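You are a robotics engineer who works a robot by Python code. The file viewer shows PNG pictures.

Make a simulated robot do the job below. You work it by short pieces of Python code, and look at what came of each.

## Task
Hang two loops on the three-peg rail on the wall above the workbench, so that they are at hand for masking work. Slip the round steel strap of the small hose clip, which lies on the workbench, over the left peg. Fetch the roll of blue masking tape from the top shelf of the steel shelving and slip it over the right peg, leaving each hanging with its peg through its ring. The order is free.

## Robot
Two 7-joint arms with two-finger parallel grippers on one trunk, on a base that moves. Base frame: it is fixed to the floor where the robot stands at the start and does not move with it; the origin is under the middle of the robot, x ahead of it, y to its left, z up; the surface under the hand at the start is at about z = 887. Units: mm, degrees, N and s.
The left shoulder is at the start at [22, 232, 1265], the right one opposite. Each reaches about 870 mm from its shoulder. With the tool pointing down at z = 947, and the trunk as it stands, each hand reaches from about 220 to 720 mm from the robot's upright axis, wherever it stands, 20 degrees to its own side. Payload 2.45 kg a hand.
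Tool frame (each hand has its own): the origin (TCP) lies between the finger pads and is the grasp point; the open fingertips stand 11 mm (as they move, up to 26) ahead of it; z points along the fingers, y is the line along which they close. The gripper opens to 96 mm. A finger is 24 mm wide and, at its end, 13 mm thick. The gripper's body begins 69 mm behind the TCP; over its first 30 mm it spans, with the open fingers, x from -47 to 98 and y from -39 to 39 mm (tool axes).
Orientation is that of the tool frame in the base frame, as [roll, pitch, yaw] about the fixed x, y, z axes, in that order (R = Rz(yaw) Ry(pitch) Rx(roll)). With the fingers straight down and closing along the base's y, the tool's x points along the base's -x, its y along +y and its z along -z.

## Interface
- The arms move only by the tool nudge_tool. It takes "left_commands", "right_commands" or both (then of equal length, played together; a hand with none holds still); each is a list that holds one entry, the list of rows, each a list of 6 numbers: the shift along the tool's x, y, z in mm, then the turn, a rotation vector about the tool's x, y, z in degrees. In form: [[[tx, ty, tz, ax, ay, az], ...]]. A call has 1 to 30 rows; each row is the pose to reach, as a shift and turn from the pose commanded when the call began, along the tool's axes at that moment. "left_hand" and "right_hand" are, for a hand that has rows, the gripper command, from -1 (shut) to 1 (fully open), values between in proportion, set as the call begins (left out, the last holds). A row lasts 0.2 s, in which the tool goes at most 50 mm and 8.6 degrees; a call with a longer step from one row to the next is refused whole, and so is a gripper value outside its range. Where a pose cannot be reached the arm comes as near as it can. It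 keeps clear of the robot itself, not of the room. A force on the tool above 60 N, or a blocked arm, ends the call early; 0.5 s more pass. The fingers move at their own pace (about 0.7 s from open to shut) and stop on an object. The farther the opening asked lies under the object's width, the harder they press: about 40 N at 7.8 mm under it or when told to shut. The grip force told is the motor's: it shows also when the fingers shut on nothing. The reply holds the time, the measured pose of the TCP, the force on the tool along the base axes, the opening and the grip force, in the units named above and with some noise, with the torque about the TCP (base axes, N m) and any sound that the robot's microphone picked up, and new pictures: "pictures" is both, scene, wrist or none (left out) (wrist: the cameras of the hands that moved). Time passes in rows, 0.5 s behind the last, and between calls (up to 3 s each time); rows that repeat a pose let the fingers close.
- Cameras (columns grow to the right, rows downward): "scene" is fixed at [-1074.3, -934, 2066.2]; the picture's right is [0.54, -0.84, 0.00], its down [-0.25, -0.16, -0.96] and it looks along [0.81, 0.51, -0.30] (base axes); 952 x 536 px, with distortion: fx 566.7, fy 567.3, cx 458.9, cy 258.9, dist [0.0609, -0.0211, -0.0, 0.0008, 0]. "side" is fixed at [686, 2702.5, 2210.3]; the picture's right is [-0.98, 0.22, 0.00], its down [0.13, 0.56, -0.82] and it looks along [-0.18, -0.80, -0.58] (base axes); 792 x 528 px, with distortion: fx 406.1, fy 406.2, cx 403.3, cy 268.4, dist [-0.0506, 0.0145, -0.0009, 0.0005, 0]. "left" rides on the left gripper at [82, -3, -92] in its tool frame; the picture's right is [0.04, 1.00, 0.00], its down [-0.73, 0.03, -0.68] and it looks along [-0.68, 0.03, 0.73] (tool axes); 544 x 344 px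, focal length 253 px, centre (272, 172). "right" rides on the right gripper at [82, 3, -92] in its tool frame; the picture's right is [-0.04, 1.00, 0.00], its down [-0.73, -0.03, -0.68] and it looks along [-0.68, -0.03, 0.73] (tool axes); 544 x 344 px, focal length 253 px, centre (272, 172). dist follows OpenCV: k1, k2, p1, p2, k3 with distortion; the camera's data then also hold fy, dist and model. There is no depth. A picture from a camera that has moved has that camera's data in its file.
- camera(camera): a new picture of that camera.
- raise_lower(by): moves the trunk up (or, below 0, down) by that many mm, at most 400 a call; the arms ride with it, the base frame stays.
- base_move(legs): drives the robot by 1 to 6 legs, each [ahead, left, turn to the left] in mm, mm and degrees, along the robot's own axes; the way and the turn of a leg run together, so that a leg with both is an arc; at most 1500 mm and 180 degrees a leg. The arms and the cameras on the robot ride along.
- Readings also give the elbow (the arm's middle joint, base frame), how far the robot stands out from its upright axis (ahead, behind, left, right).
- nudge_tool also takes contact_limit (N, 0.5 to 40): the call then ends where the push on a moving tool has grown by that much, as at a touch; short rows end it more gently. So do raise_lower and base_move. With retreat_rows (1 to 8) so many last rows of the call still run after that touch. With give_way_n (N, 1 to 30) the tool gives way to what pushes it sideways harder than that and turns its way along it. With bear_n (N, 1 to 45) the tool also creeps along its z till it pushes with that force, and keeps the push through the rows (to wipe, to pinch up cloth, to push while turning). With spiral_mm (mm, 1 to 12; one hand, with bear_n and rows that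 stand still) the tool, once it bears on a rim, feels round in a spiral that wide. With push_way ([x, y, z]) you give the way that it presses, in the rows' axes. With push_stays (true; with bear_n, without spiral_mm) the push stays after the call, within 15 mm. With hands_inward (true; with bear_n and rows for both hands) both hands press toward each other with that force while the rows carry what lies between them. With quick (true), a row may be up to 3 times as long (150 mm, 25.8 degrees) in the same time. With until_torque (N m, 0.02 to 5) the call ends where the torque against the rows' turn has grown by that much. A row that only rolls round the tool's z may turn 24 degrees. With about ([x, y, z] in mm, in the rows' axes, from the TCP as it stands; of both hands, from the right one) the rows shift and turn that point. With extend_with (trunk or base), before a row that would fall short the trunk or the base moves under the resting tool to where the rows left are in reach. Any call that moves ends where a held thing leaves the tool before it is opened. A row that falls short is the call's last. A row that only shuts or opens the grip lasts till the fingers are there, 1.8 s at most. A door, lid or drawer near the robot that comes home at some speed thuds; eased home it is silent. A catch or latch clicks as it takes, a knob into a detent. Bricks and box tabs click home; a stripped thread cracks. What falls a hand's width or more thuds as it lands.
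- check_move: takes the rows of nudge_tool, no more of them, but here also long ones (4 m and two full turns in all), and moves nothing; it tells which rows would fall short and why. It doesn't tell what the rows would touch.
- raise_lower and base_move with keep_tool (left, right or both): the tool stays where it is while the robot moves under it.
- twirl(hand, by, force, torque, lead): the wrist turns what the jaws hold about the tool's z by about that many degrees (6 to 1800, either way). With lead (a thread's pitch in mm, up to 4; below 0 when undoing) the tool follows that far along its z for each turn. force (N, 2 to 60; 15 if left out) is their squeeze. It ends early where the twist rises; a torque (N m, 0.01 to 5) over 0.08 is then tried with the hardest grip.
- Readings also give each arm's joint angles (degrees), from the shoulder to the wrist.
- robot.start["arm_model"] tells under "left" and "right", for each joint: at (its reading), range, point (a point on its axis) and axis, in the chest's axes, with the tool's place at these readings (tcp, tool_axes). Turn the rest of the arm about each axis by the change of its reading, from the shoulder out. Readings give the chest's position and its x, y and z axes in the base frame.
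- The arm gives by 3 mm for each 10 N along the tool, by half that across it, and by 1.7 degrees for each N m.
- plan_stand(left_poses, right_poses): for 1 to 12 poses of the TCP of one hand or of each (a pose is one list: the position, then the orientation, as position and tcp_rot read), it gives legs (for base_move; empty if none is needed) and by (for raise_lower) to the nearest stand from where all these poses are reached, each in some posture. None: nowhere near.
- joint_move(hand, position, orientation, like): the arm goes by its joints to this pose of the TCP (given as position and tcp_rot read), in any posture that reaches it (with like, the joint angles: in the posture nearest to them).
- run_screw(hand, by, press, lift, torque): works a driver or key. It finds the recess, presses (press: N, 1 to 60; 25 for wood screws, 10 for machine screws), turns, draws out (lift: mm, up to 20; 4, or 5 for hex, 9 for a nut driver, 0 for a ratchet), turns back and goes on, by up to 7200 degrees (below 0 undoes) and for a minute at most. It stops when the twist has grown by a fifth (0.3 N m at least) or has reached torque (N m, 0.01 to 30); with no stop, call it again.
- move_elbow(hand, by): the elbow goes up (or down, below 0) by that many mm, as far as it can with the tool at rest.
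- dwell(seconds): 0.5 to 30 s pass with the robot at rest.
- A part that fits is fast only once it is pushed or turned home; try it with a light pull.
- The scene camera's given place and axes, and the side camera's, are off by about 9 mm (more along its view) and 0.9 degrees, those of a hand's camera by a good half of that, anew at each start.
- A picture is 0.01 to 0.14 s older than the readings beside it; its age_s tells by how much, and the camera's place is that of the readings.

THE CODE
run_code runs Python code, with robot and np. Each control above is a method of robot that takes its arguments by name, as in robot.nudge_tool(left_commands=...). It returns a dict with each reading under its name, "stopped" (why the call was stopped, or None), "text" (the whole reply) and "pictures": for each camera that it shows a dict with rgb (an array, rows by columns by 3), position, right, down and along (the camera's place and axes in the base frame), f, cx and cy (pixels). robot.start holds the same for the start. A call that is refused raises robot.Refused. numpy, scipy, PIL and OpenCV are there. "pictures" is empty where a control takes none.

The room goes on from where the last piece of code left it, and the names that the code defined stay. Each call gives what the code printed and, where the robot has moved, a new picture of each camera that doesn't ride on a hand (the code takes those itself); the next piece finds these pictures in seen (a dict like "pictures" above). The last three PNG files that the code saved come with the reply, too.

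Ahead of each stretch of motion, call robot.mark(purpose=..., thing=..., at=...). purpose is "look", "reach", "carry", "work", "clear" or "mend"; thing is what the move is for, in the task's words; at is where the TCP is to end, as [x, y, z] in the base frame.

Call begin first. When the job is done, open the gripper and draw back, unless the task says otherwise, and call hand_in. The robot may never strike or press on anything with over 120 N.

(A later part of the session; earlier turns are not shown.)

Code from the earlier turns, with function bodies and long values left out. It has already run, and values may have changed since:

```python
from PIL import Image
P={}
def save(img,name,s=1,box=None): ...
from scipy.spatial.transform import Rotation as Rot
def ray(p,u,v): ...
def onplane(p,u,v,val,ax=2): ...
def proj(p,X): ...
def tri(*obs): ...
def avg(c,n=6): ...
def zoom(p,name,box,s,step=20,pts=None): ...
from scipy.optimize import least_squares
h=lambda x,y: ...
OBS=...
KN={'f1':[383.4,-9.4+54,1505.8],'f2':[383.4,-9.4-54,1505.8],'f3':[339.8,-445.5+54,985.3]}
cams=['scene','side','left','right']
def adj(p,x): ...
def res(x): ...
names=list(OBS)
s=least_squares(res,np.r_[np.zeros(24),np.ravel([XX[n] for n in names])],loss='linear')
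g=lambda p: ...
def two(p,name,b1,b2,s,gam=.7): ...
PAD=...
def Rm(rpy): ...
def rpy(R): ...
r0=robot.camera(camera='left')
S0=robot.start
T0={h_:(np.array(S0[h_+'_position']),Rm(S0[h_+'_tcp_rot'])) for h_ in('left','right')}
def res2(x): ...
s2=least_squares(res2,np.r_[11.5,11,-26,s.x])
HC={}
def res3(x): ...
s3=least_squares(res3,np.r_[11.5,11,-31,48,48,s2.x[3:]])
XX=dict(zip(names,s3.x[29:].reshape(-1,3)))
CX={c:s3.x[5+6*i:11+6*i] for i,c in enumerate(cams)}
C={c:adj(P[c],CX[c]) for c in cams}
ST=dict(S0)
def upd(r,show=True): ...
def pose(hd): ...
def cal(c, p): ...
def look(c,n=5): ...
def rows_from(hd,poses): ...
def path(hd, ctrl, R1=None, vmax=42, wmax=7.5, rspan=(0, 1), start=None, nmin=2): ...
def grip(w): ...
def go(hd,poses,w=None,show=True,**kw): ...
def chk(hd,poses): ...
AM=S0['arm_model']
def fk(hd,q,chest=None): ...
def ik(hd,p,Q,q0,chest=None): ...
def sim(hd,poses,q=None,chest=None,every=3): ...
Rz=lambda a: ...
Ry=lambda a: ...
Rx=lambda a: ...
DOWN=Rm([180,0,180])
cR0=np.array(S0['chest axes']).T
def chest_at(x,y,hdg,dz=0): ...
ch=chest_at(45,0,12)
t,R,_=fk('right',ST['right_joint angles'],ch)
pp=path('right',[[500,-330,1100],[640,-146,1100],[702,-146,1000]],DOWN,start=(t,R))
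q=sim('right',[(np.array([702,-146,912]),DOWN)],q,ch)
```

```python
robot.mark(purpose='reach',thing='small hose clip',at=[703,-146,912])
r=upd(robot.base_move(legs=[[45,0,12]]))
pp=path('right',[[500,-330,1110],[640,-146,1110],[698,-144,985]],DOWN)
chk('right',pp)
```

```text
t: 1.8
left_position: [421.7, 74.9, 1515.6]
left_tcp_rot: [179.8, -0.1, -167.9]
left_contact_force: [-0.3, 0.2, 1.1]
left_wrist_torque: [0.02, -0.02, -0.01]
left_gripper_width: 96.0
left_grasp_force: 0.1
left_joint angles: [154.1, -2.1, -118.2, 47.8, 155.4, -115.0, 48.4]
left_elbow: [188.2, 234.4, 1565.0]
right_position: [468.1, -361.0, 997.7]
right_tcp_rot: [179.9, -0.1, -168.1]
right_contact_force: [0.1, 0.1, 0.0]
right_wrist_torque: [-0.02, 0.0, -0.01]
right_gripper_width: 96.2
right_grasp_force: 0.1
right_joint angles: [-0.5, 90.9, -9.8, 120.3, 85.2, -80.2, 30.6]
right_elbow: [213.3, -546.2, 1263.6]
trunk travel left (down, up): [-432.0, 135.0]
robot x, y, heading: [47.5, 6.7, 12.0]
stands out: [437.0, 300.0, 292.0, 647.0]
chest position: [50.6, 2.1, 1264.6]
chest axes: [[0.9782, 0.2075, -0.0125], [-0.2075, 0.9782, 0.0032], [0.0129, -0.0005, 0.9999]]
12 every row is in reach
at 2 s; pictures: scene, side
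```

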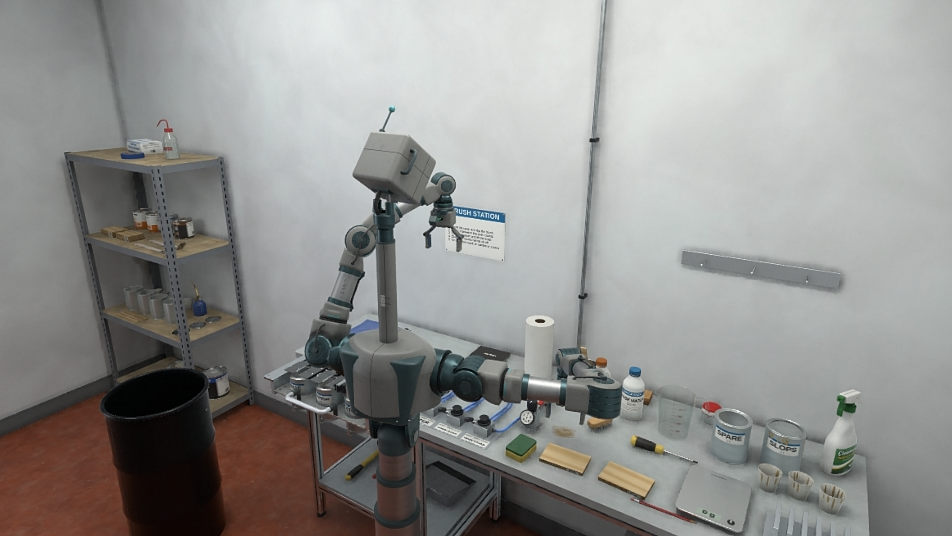

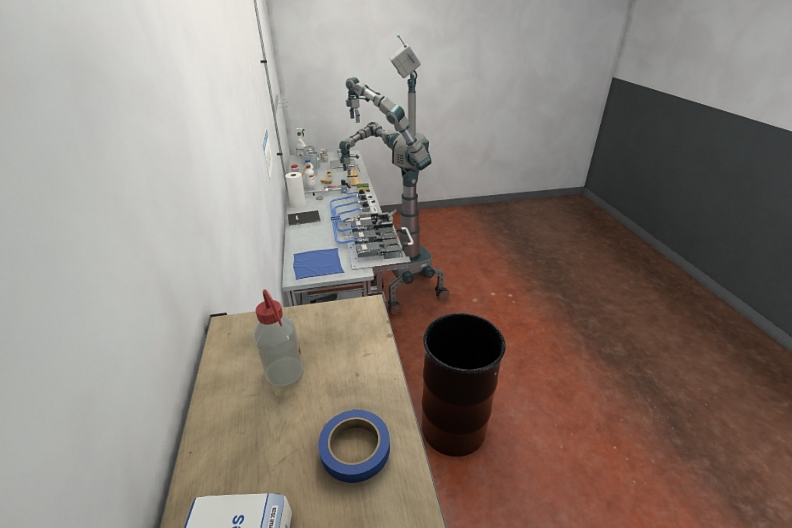

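```python
R1=look('right')
pp=path('right',[[500,-330,1110],[650,-146,1110],[700,-144,972]],DOWN)
go('right',pp,w=62)
R2=look('right')
zoom(R2,'a.png',(0,0,544,344),2,pts=[proj(R2,XX['clip'])])
u,v=proj(R2,XX['clip']).astype(int)
zoom(R2,'b.png',(u-55,max(0,v-50),u+55,v+50),9,10)
```

```text
t: 5.2
left_position: [422.1, 75.0, 1515.5]
left_tcp_rot: [179.8, -0.1, -167.9]
left_contact_force: [0.1, -0.2, -0.6]
left_wrist_torque: [-0.02, 0.02, -0.03]
left_gripper_width: 96.0
left_grasp_force: 0.0
left_joint angles: [154.3, -2.3, -118.0, 47.9, 155.5, -114.9, 48.7]
left_elbow: [185.9, 232.7, 1566.5]
right_position: [698.6, -143.9, 972.8]
right_tcp_rot: [179.8, 0.0, -179.5]
right_contact_force: [0.2, 0.3, 0.1]
right_wrist_torque: [-0.01, 0.0, 0.01]
right_gripper_width: 61.9
right_grasp_force: 0.0
right_joint angles: [69.8, 33.6, -64.9, 65.4, 68.8, -94.0, 38.8]
right_elbow: [430.5, -324.0, 1170.5]
right joints allow a turn about the tool's z of: [140.0, -210.0]
trunk travel left (down, up): [-432.0, 135.0]
robot x, y, heading: [47.5, 6.8, 12.0]
stands out: [658.0, 299.0, 294.0, 480.0]
chest position: [52.7, 4.6, 1264.5]
chest axes: [[0.9782, 0.2074, -0.014], [-0.2074, 0.9783, 0.0019], [0.0141, 0.001, 0.9999]]
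at 5 s; pictures: scene, side, a.png, b.png
```

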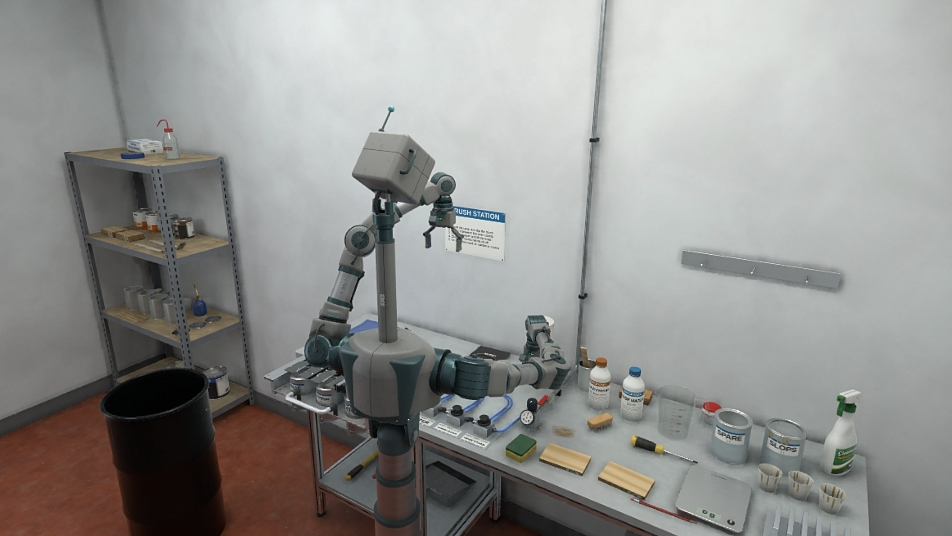

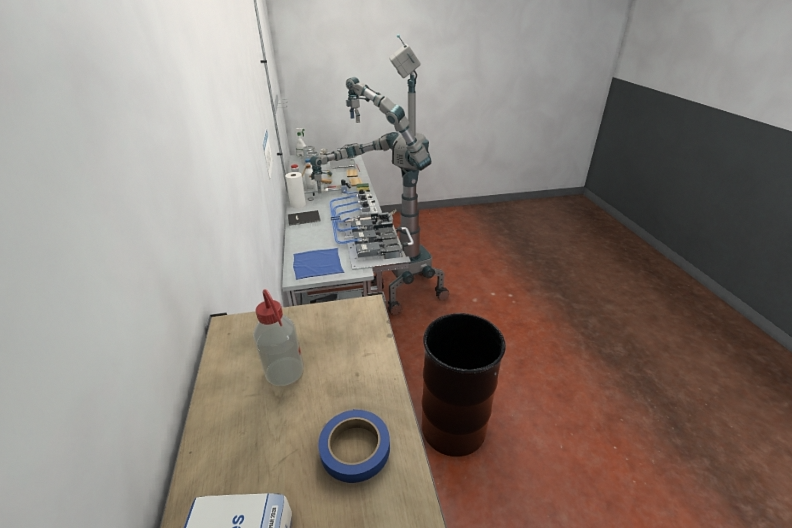

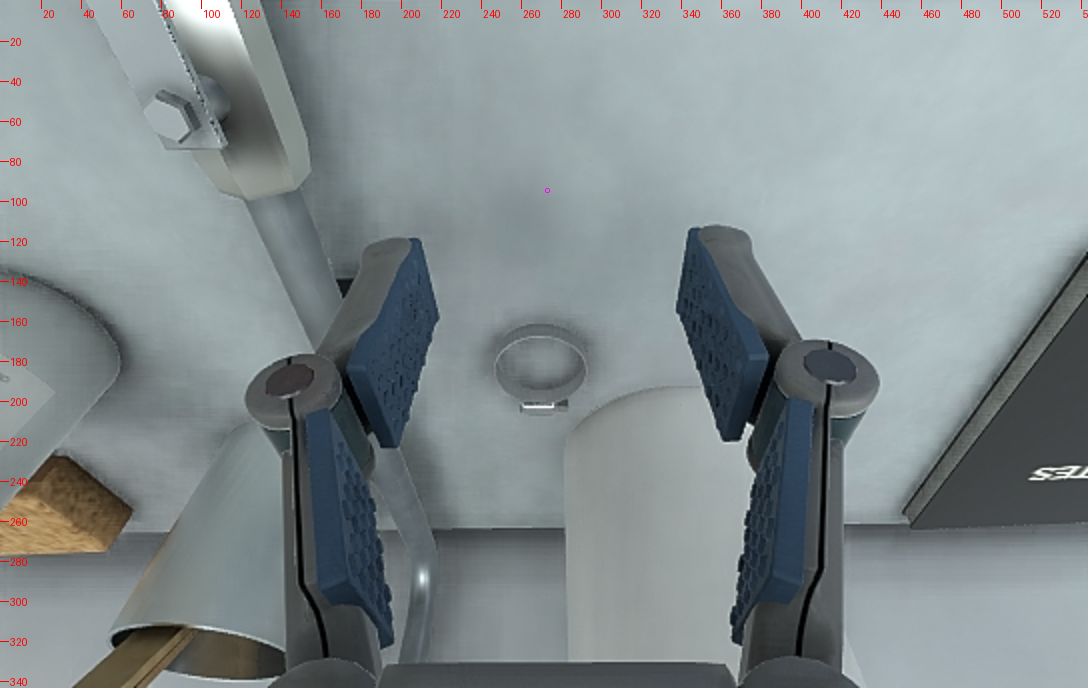

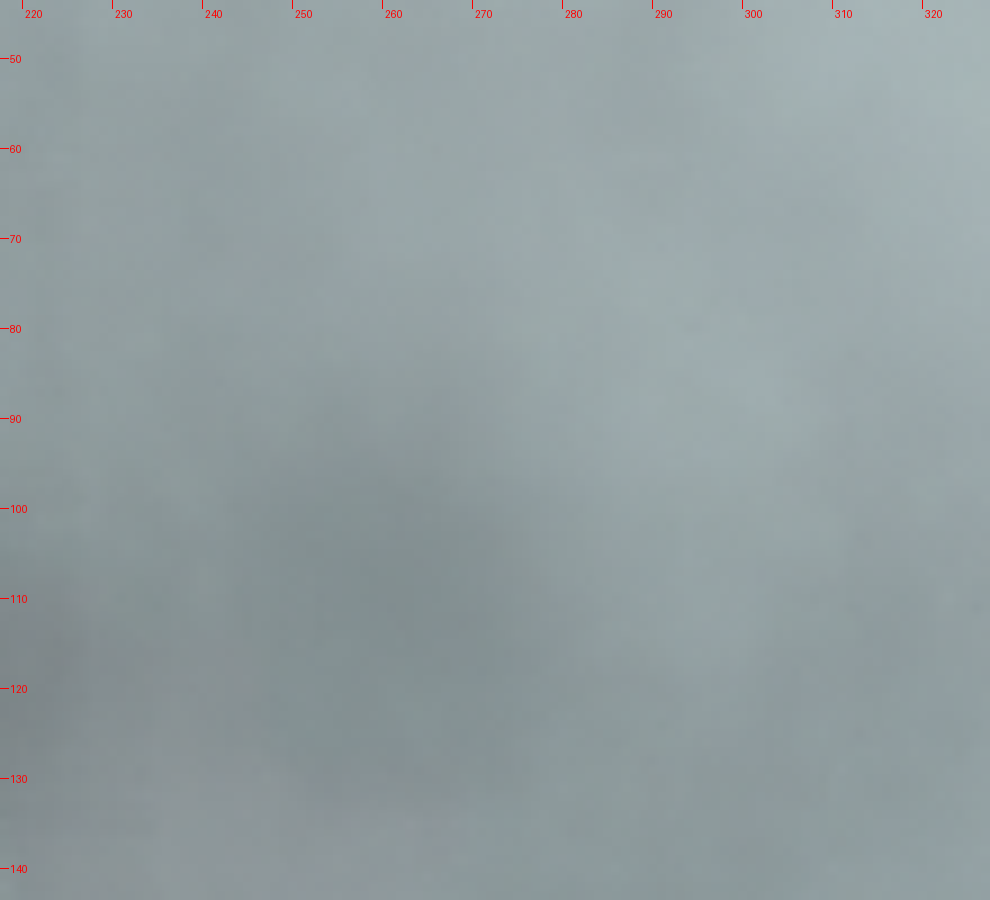

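```python
Sd=look('side');L2=look('left');R2b=look('right')
print({k:v for k,v in R2.items() if k!='rgb'})
print(onplane(R2,269.5,181,893))
zoom(Sd,'a.png',(275,130,375,230),9,10,pts=[proj(Sd,XX['clip'])])
zoom(L2,'b.png',(0,0,544,344),2,pts=[proj(L2,XX['clip'])])
zoom(R2b,'c.png',(0,0,544,344),2,pts=[proj(R2b,XX['clip'])])
```

```text
{'position': array([ 626.6, -143.2, 1053.5]), 'right': array([ 0.,  1., -0.]), 'down': array([ 0.7, -0. ,  0.7]), 'along': array([ 0.7, -0. , -0.7]), 'f': 252.9, 'cx': 272.0, 'cy': 172.0, 'age_s': 0.046}
[ 785.3 -152.2  893. ]
at 5 s; pictures: a.png, b.png, c.png
```

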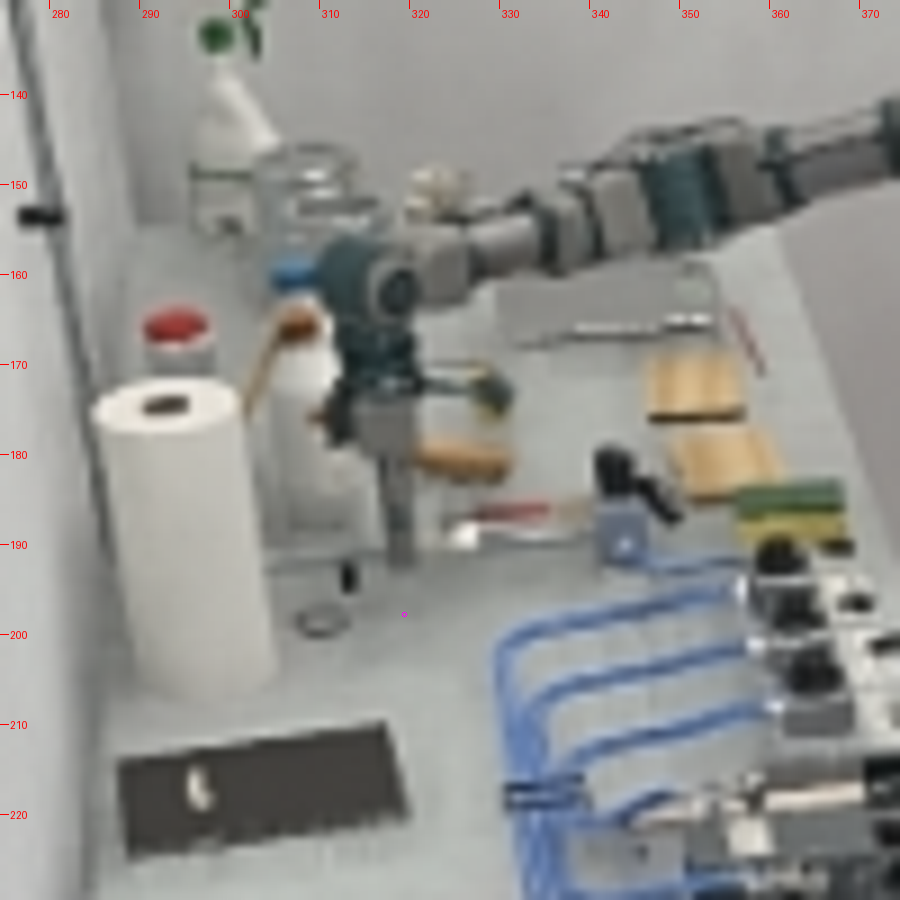

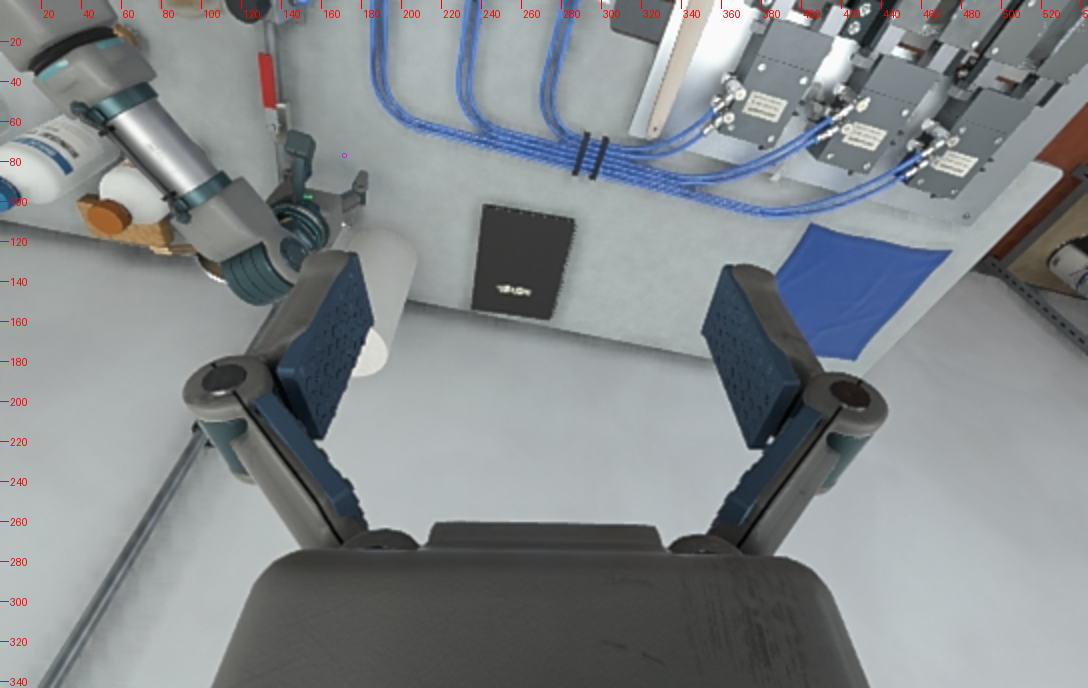

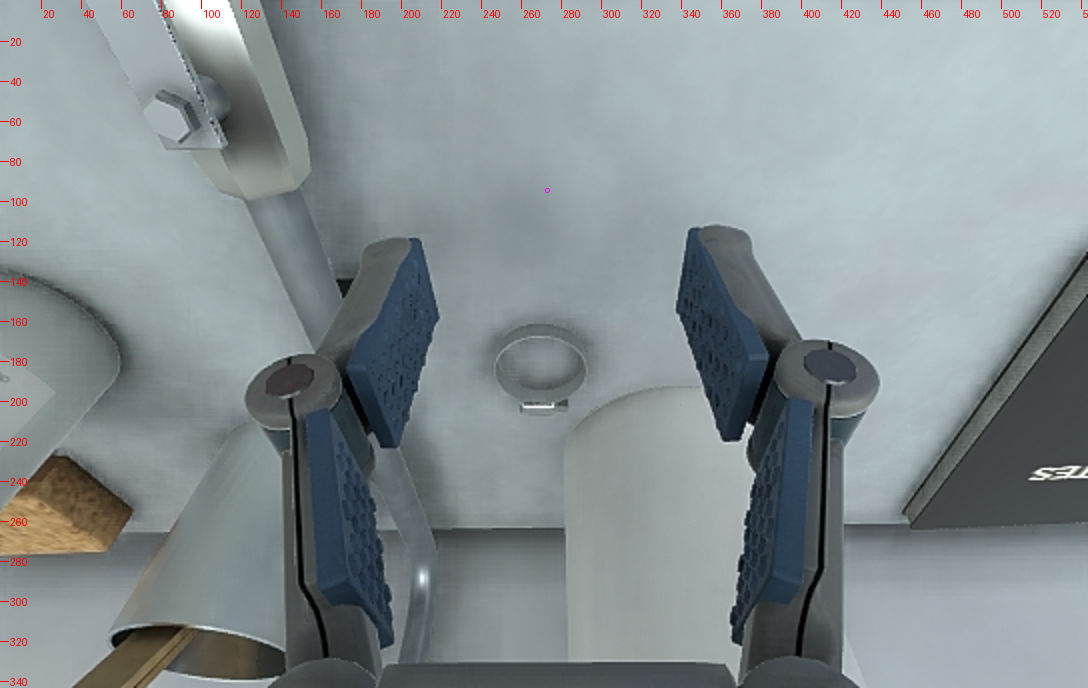

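```python
im=R2b['rgb'].astype(float); im=np.clip((im-80)*2.2,0,255).astype(np.uint8)
zoom(im,'a.png',(235,148,315,222),13,5)
two(R2b,'b.png',(160,105,230,230),(325,105,395,230),8)
print(tri((R2b,269.5,181),(Sd,310.3,198.5)))
for uv in [(282,219),(295,205),(315,195.5),(335,192),(346,192.5)]: print(onplane(R2b,*uv,887))
print(XX['roll'],onplane(C['scene'],525.5,320,1115),onplane(C['scene'],553.5,321,1115))
print('notebook',onplane(R2b,454,263,895),XX['nfr'])
zoom(R1,'c.png',(0,0,544,344),2,pts=[proj(R1,XX['clip'])])
```

```text
(array([ 774.7, -150.2,  896.7]), [5.3, 5.3])
[ 849.5 -141.6  887. ]
[ 826.5 -128.1  887. ]
[ 812.8 -108.9  887. ]
[808.4 -90.  887. ]
[809.5 -79.3 887. ]
[ 865.   -86.2 1115.7] [ 838.5  -36.7 1115. ] [ 889.4 -134.8 1115. ]
notebook [937.9  75.3 895. ] [934.6  76.3 896.3]
at 5 s; pictures: a.png, b.png, c.png
```

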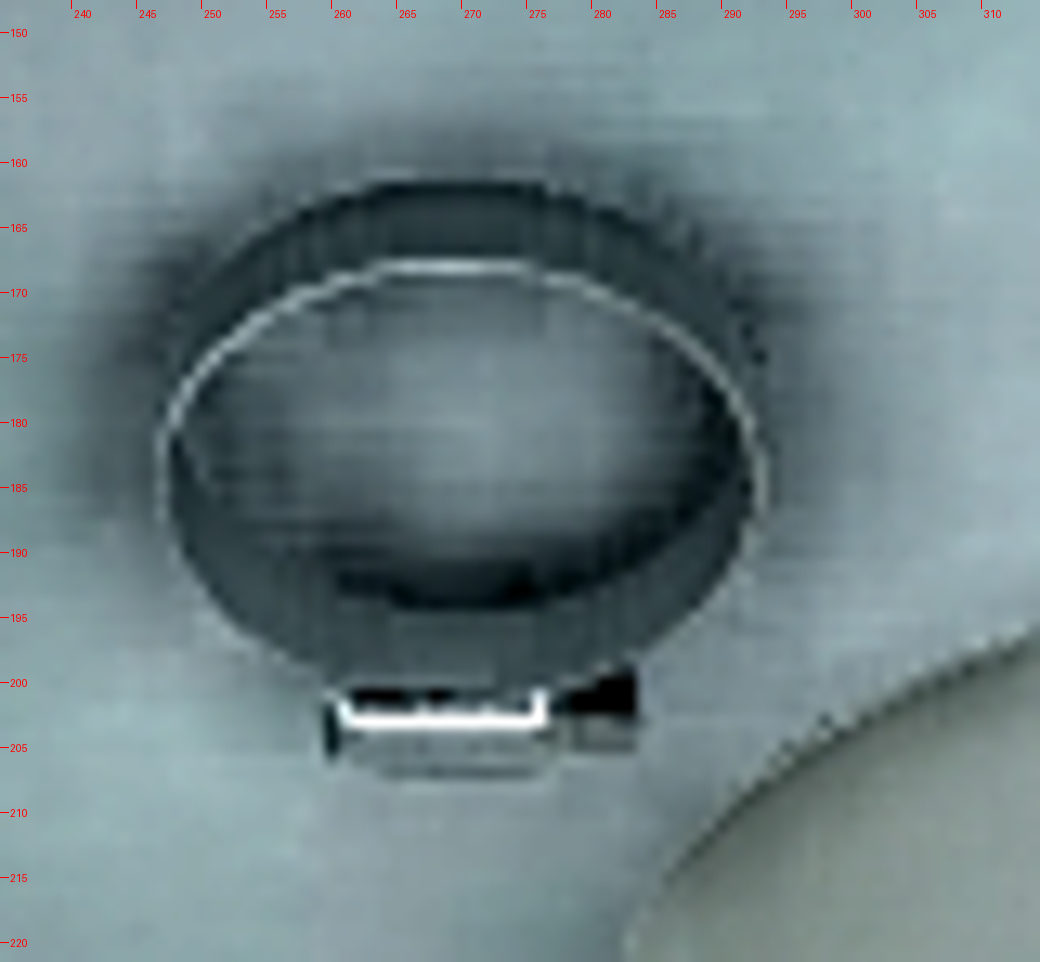

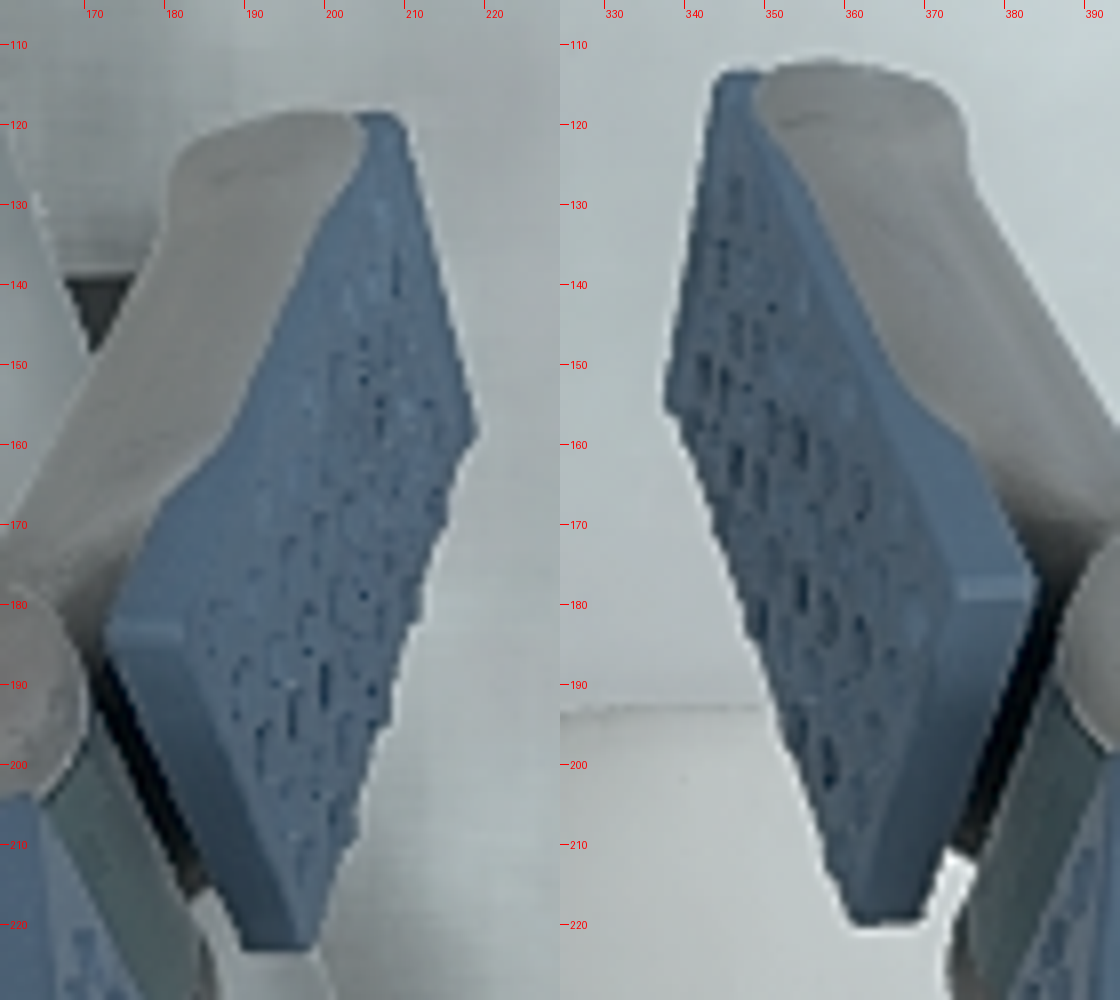

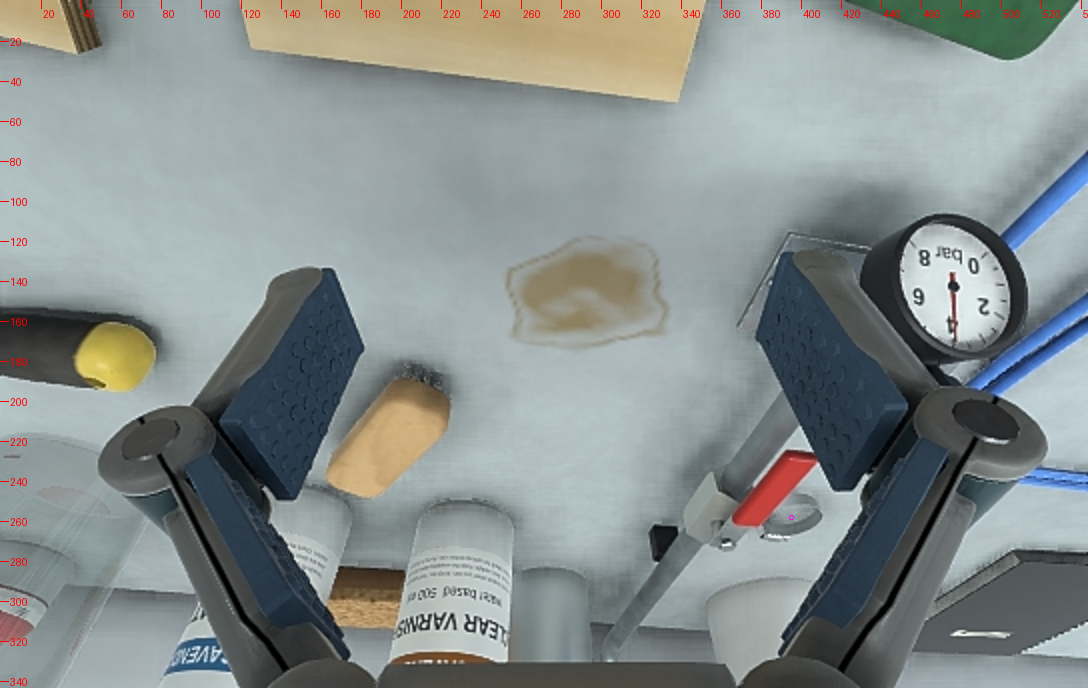

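```python
top=[(269.3,168),(257,171),(250,177),(247,185),(249.5,193),(256,198.5),(283.5,198),(290.5,192),(293,184.5),(290,177.5),(282,170.6)]
def circ(pts):
    pts=np.array(pts);A=np.c_[2*pts[:,:2],np.ones(len(pts))];b=(pts[:,:2]**2).sum(1)
    c=np.linalg.lstsq(A,b,rcond=None)[0];r=np.sqrt(c[2]+c[0]**2+c[1]**2)
    return c[:2],r,np.linalg.norm(pts[:,:2]-c[:2],axis=1)-r
for z in(893,896,899):print(z,circ([onplane(R2b,*uv,z) for uv in top]))
print('bottom near/far',onplane(R2b,269.5,161.3,887),onplane(R2b,270,194.5,887))
def toolcam(hd,p): 
    q=dict(p);q.update(HC[hd]);return q
TR=toolcam('right',R2b)
for uv,y in [((209.7,118.7),-31),((219.4,158.5),-31),((344,113.7),31),((337.3,155),31)]: print(onplane(TR,*uv,y,1))
for uv in [(122,198),(439,190)]:print('knuckle',onplane(TR,*uv,11,0))
# table height check from points seen in two right-hand pictures
print(tri((P['right'],*h(530,372)),(R1,*h(250,48))),tri((P['right'],*h(426,388)),(R1,*h(78,54))))
print('stain',tri((P['right'],*h(686,479)),(R1,*h(514,339))),tri((P['right'],*h(806,461)),(R1,*h(665,333))))
def clear(t,R):
    pts=np.array([[x,y,z] for x in np.linspace(-47,40,10) for y in np.linspace(-39,39,10) for z in np.linspace(-69,-130,6)]+
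     [[x,y,z] for x in(-14,14) for y in(-55,55) for z in(-20,-35)]+[[x,y,z] for x in(-12,12) for y in(-42,42) for z in(22,0)]+
     [[58*np.cos(a),58*np.sin(a),z] for a in np.arange(0,6.3,.2) for z in(-170,-207)])
    W=t+pts@R.T
    return (np.linalg.norm(W[:,:2]-[863,-87],axis=1)-55).min()
for tilt in(10,15,20):
  for yaw in(0,10,15):
    R=Rz(yaw)@Ry(-tilt)@DOWN;t=np.array([785,-152,891])-R@[2,0,23.5]
    print(tilt,yaw,t,round(clear(t,R),1),round(clear(t-R[:,2]*30,R),1),robot.check_move(right_commands=[rows_from('right',[(t,R)])])['text'])
```

```text
893 (array([ 791.5, -152.2]), np.float64(21.172221395688346), array([ 0.6,  0.1, -0.6, -0.5,  0.1,  0.7, -0.1, -0.2, -0.1, -0.4,  0.4]))
896 (array([ 788.4, -152.1]), np.float64(20.77648452359203), array([ 0.6,  0.1, -0.6, -0.5,  0.1,  0.7, -0.1, -0.2, -0.1, -0.4,  0.4]))
899 (array([ 785.4, -151.9]), np.float64(20.380747651462368), array([ 0.6,  0.1, -0.6, -0.5,  0.1,  0.7, -0.1, -0.2, -0. , -0.4,  0.4]))
bottom near/far [ 767.4 -151.4  887. ] [ 809.8 -152.9  887. ]
[ 11.7 -31.   22.3]
[-12.5 -31.   22.4]
[11.6 31.  22.4]
[-12.3  31.   22. ]
knuckle [ 11.  -51.6 -25.4]
knuckle [ 11.   51.3 -25.5]
(array([ 451.1, -458.7,  903.1]), [1.1, 1.1]) (array([ 463.9, -516.3,  899.5]), [0.5, 0.5])
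stain (array([ 551.1, -363.3,  907.8]), [2.5, 2.5]) (array([ 536.6, -293.3,  906. ]), [5.6, 5.6])
10 0 [ 782.9 -152.   914.5] -2.3 2.3 every row is in reach
10 10 [ 782.9 -152.4  914.5] 2.1 7.2 every row is in reach
10 15 [ 783.  -152.5  914.5] 5.1 10.3 every row is in reach
15 0 [ 780.8 -152.   914.2] 5.5 12.6 every row is in reach
15 10 [ 780.9 -152.7  914.2] 10.7 18.4 every row is in reach
15 15 [ 781.  -153.1  914.2] 13.9 21.6 every row is in reach
20 0 [ 778.8 -152.   913.8] 13.7 23.3 every row is in reach
20 10 [ 778.9 -153.1  913.8] 19.6 29.7 every row is in reach
20 15 [ 779.1 -153.6  913.8] 22.8 33.1 every row is in reach
at 5 s; pictures: scene, side
```

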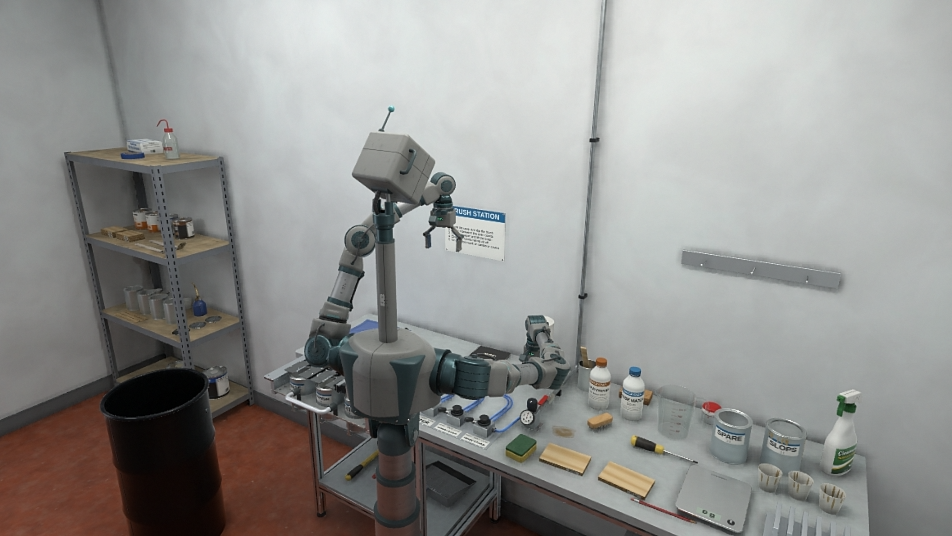

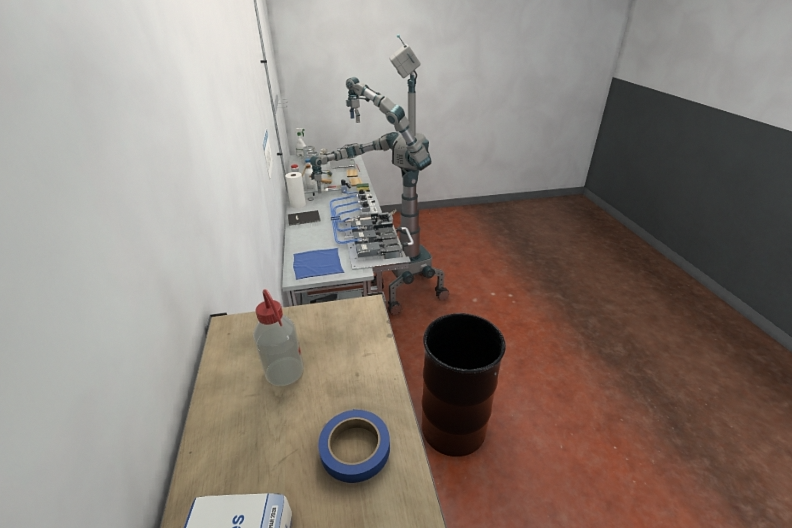

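```python
RG=Rz(12)@Ry(-16)@DOWN
tg=np.array([786,-152,891])-RG@[2,0,23.5]
robot.mark(purpose='reach',thing='small hose clip',at=[round(float(v)) for v in tg])
pre=tg-RG[:,2]*24
pp=path('right',[[755,-152,975],pre],RG,vmax=25,wmax=5,rspan=(0,.8))
go('right',pp,w=57)
R3=look('right')
zoom(R3,'a.png',(0,0,544,344),2,pts=[proj(R3,[788.4,-152.1,896])])
u,v=proj(R3,[788.4,-152.1,896]).astype(int)
im=np.clip((R3['rgb'].astype(float)-70)*1.9,0,255).astype(np.uint8)
zoom(im,'b.png',(u-55,v-50,u+55,v+50),10,10,pts=[proj(R3,[788.4+20.8*np.cos(a),-152.1+20.8*np.sin(a),896]) for a in np.arange(0,6.28,.4)])
print((u-55,v-50))
```

```text
t: 6.8
left_position: [422.2, 75.2, 1515.5]
left_tcp_rot: [179.8, -0.1, -167.9]
left_contact_force: [-0.2, -0.1, 0.7]
left_wrist_torque: [0.0, -0.02, 0.02]
left_gripper_width: 96.0
left_grasp_force: 0.0
left_joint angles: [154.4, -2.2, -118.1, 48.1, 155.6, -114.8, 48.7]
left_elbow: [185.9, 232.7, 1566.5]
right_position: [775.6, -154.3, 938.5]
right_tcp_rot: [-179.9, 15.8, -168.3]
right_contact_force: [-0.2, -0.1, 0.2]
right_wrist_torque: [0.0, -0.01, -0.01]
right_gripper_width: 56.6
right_grasp_force: 0.1
right_joint angles: [68.8, 31.2, -66.9, 54.5, 62.6, -73.3, 21.1]
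right_elbow: [429.1, -306.6, 1162.0]
right joints allow a turn about the tool's z of: [160.0, -190.0]
trunk travel left (down, up): [-432.0, 135.0]
robot x, y, heading: [47.4, 6.8, 12.0]
stands out: [704.0, 298.0, 294.0, 463.0]
chest position: [52.9, 4.7, 1264.9]
chest axes: [[0.9782, 0.2073, -0.0142], [-0.2073, 0.9783, 0.0018], [0.0143, 0.0012, 0.9999]]
(np.int64(222), np.int64(69))
at 7 s; pictures: scene, side, a.png, b.png
```

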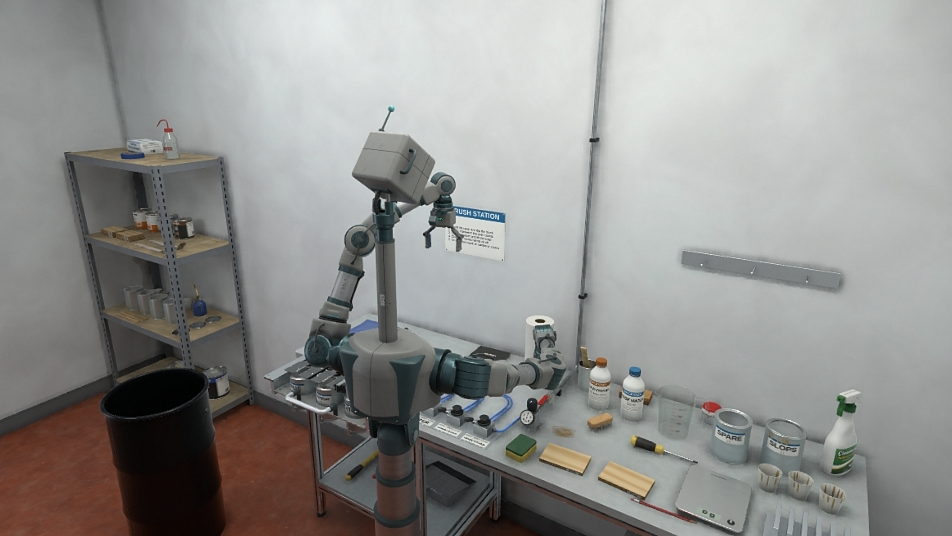

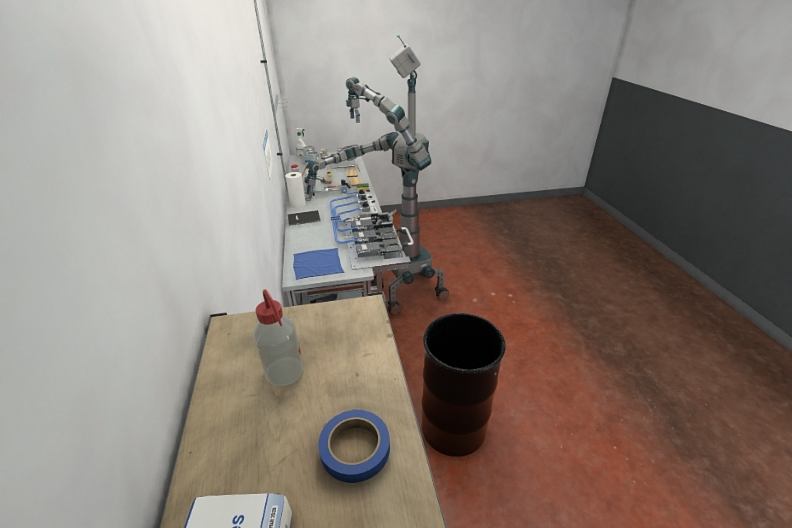

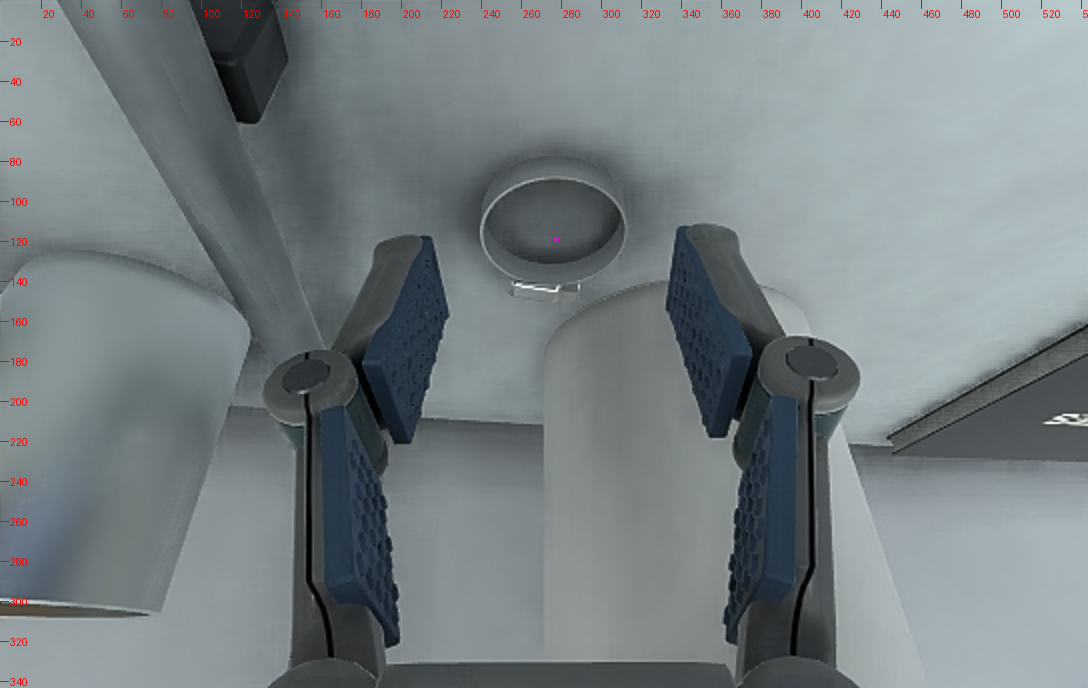

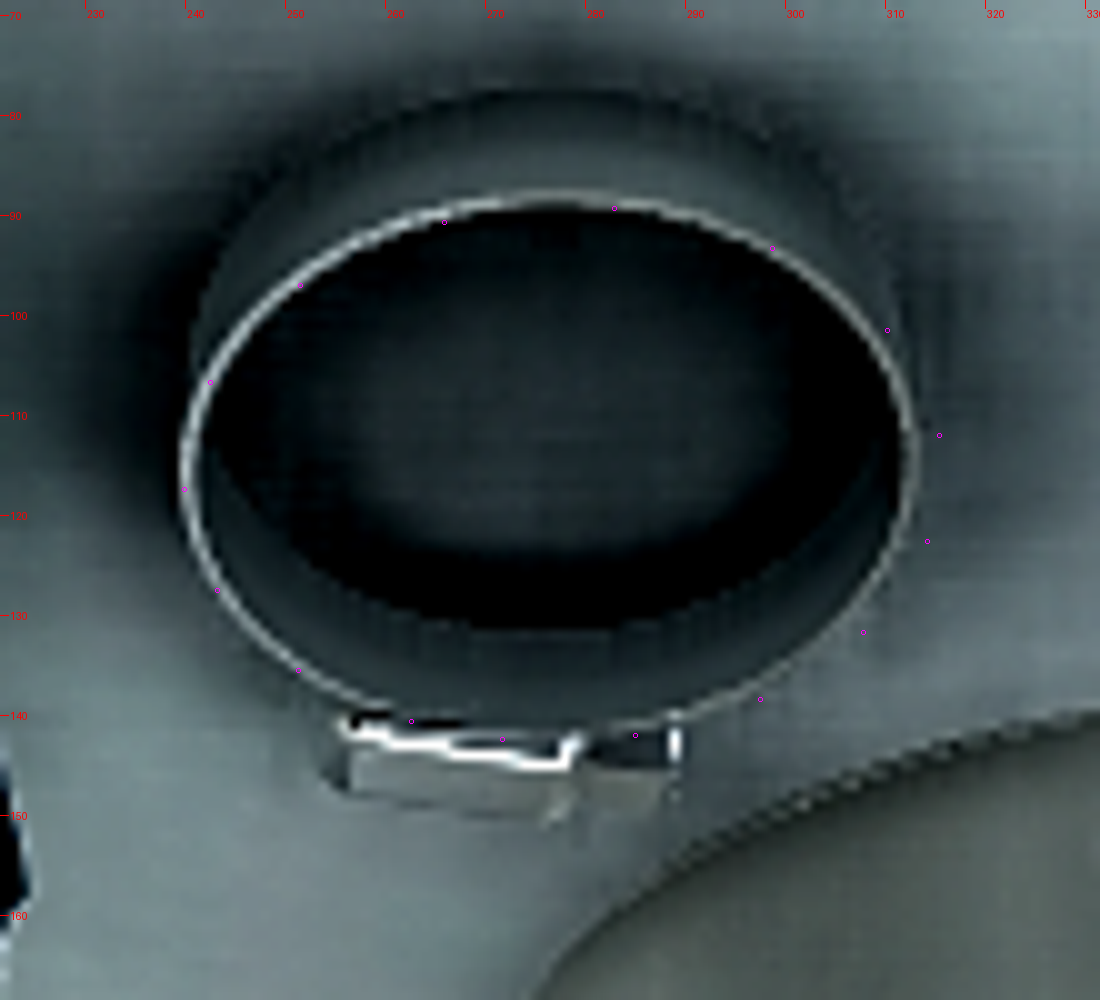

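```python
tg=np.array([783,-153.6,915.3])
print(clear(tg,RG))
pp=path('right',[tg],RG,vmax=5)
go('right',pp,contact_limit=4)
R4=look('right')
im=np.clip((R4['rgb'].astype(float)-30)*1.6,0,255).astype(np.uint8)
zoom(im,'b.png',(170,80,390,240),6,10,pts=[proj(R4,[788.2+20.3*np.cos(a),-152.6+20.3*np.sin(a),896]) for a in np.arange(0,6.28,.4)])
```

```text
11.620909104782498
t: 8.7
left_position: [422.0, 75.0, 1515.6]
left_tcp_rot: [179.8, -0.1, -167.9]
left_contact_force: [0.0, 0.1, 0.2]
left_wrist_torque: [-0.01, -0.03, -0.01]
left_gripper_width: 96.0
left_grasp_force: 0.1
left_joint angles: [154.4, -2.2, -118.0, 48.1, 155.6, -114.8, 48.7]
left_elbow: [185.9, 232.7, 1566.5]
right_position: [782.6, -154.5, 914.0]
right_tcp_rot: [-179.9, 15.8, -168.3]
right_contact_force: [0.2, 0.0, 0.0]
right_wrist_torque: [0.02, -0.03, 0.01]
right_gripper_width: 56.6
right_grasp_force: 0.0
right_joint angles: [67.9, 28.1, -66.7, 48.0, 62.2, -70.1, 18.0]
right_elbow: [435.5, -291.9, 1156.6]
right joints allow a turn about the tool's z of: [160.0, -190.0]
trunk travel left (down, up): [-432.0, 135.0]
robot x, y, heading: [47.5, 6.8, 12.0]
stands out: [712.0, 298.0, 294.0, 445.0]
chest position: [52.8, 4.6, 1264.9]
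chest axes: [[0.9782, 0.2074, -0.0141], [-0.2074, 0.9783, 0.0019], [0.0142, 0.0011, 0.9999]]
at 9 s; pictures: scene, side, b.png
```

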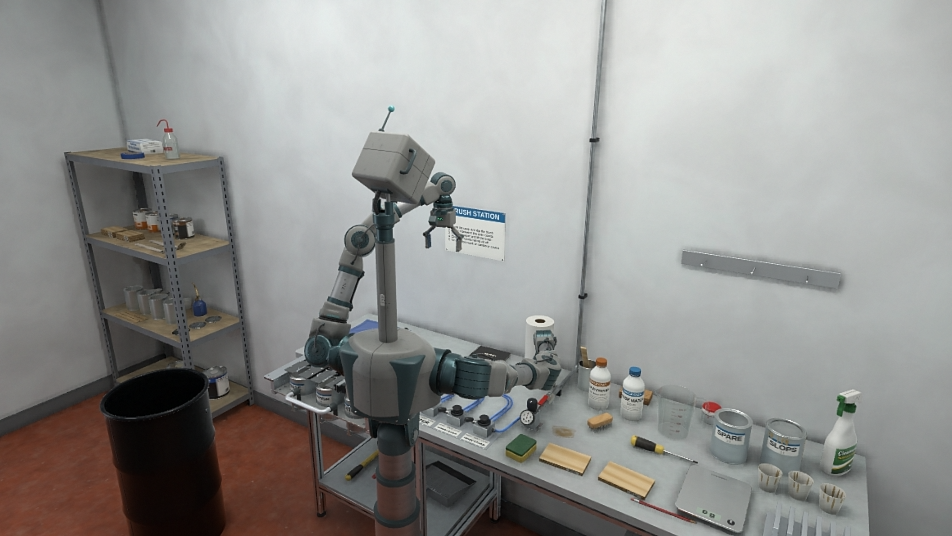

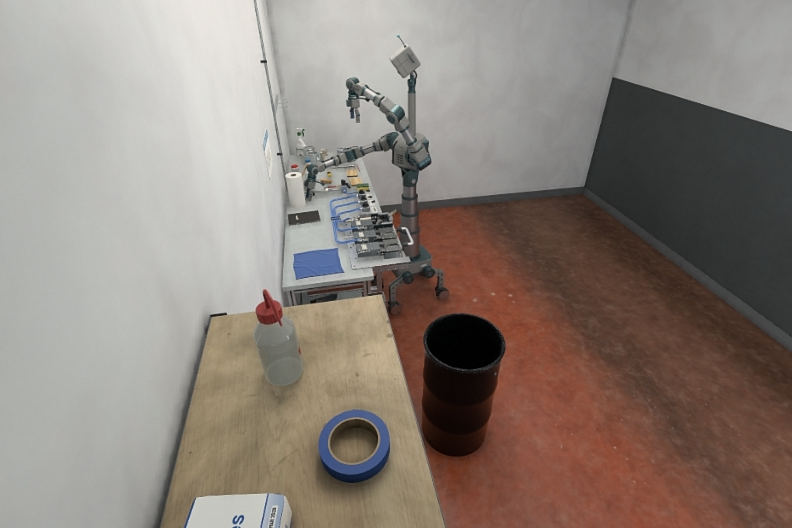

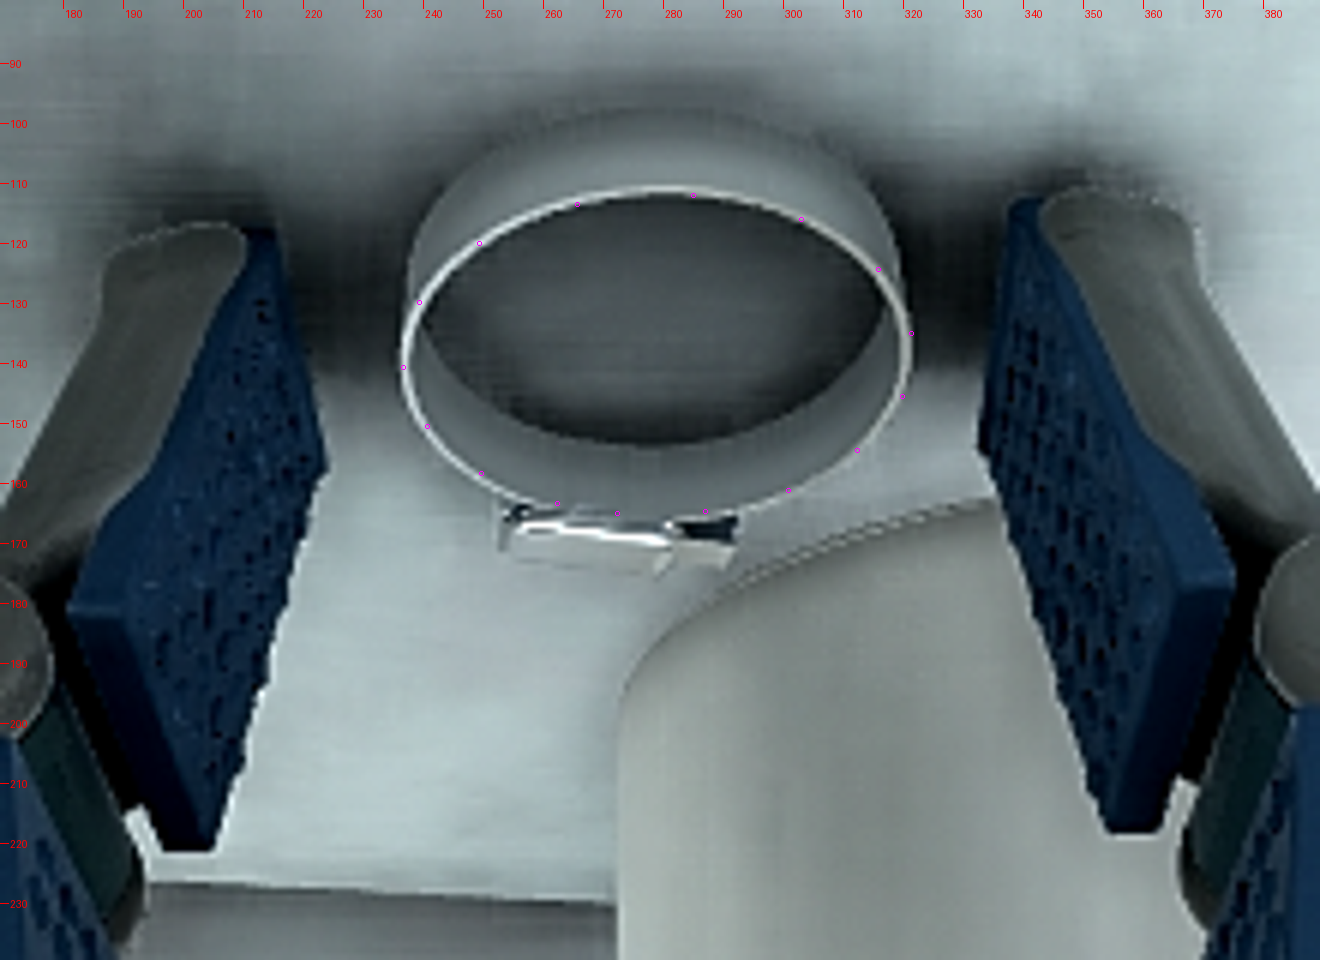

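```python
r=upd(robot.nudge_tool(right_commands=[[[0,0,-0.3,0,0,0]]*3],right_hand=grip(36)))
R5=look('right')
im=np.clip((R5['rgb'].astype(float)-30)*1.6,0,255).astype(np.uint8)
zoom(im,'b.png',(170,80,390,240),6,10)
```

```text
t: 10.0
left_position: [422.1, 75.2, 1515.6]
left_tcp_rot: [179.8, -0.1, -167.9]
left_contact_force: [0.2, -0.7, 0.2]
left_mean force: [-0.36, -0.11, 0.07]
left_wrist_torque: [0.04, 0.01, -0.02]
left_gripper_width: 96.0
left_grasp_force: 0.1
left_joint angles: [154.4, -2.2, -118.0, 48.0, 155.6, -114.8, 48.7]
left_elbow: [185.9, 232.7, 1566.5]
right_position: [782.5, -154.1, 914.8]
right_tcp_rot: [-179.8, 16.3, -167.8]
right_contact_force: [-1.0, 0.3, -0.4]
right_mean force: [-0.3, 0.18, 0.49]
right_wrist_torque: [-0.01, -0.01, 0.03]
right_gripper_width: 39.8
right_grasp_force: 15.4
right_joint angles: [67.8, 28.5, -66.8, 48.8, 62.0, -69.8, 18.0]
right_elbow: [431.4, -293.8, 1157.6]
right joints allow a turn about the tool's z of: [160.0, -190.0]
trunk travel left (down, up): [-432.0, 135.0]
robot x, y, heading: [47.5, 6.8, 12.0]
stands out: [712.0, 298.0, 294.0, 447.0]
chest position: [52.8, 4.7, 1264.9]
chest axes: [[0.9782, 0.2074, -0.0141], [-0.2074, 0.9783, 0.0018], [0.0141, 0.0011, 0.9999]]
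at 10 s; pictures: scene, side, b.png
```

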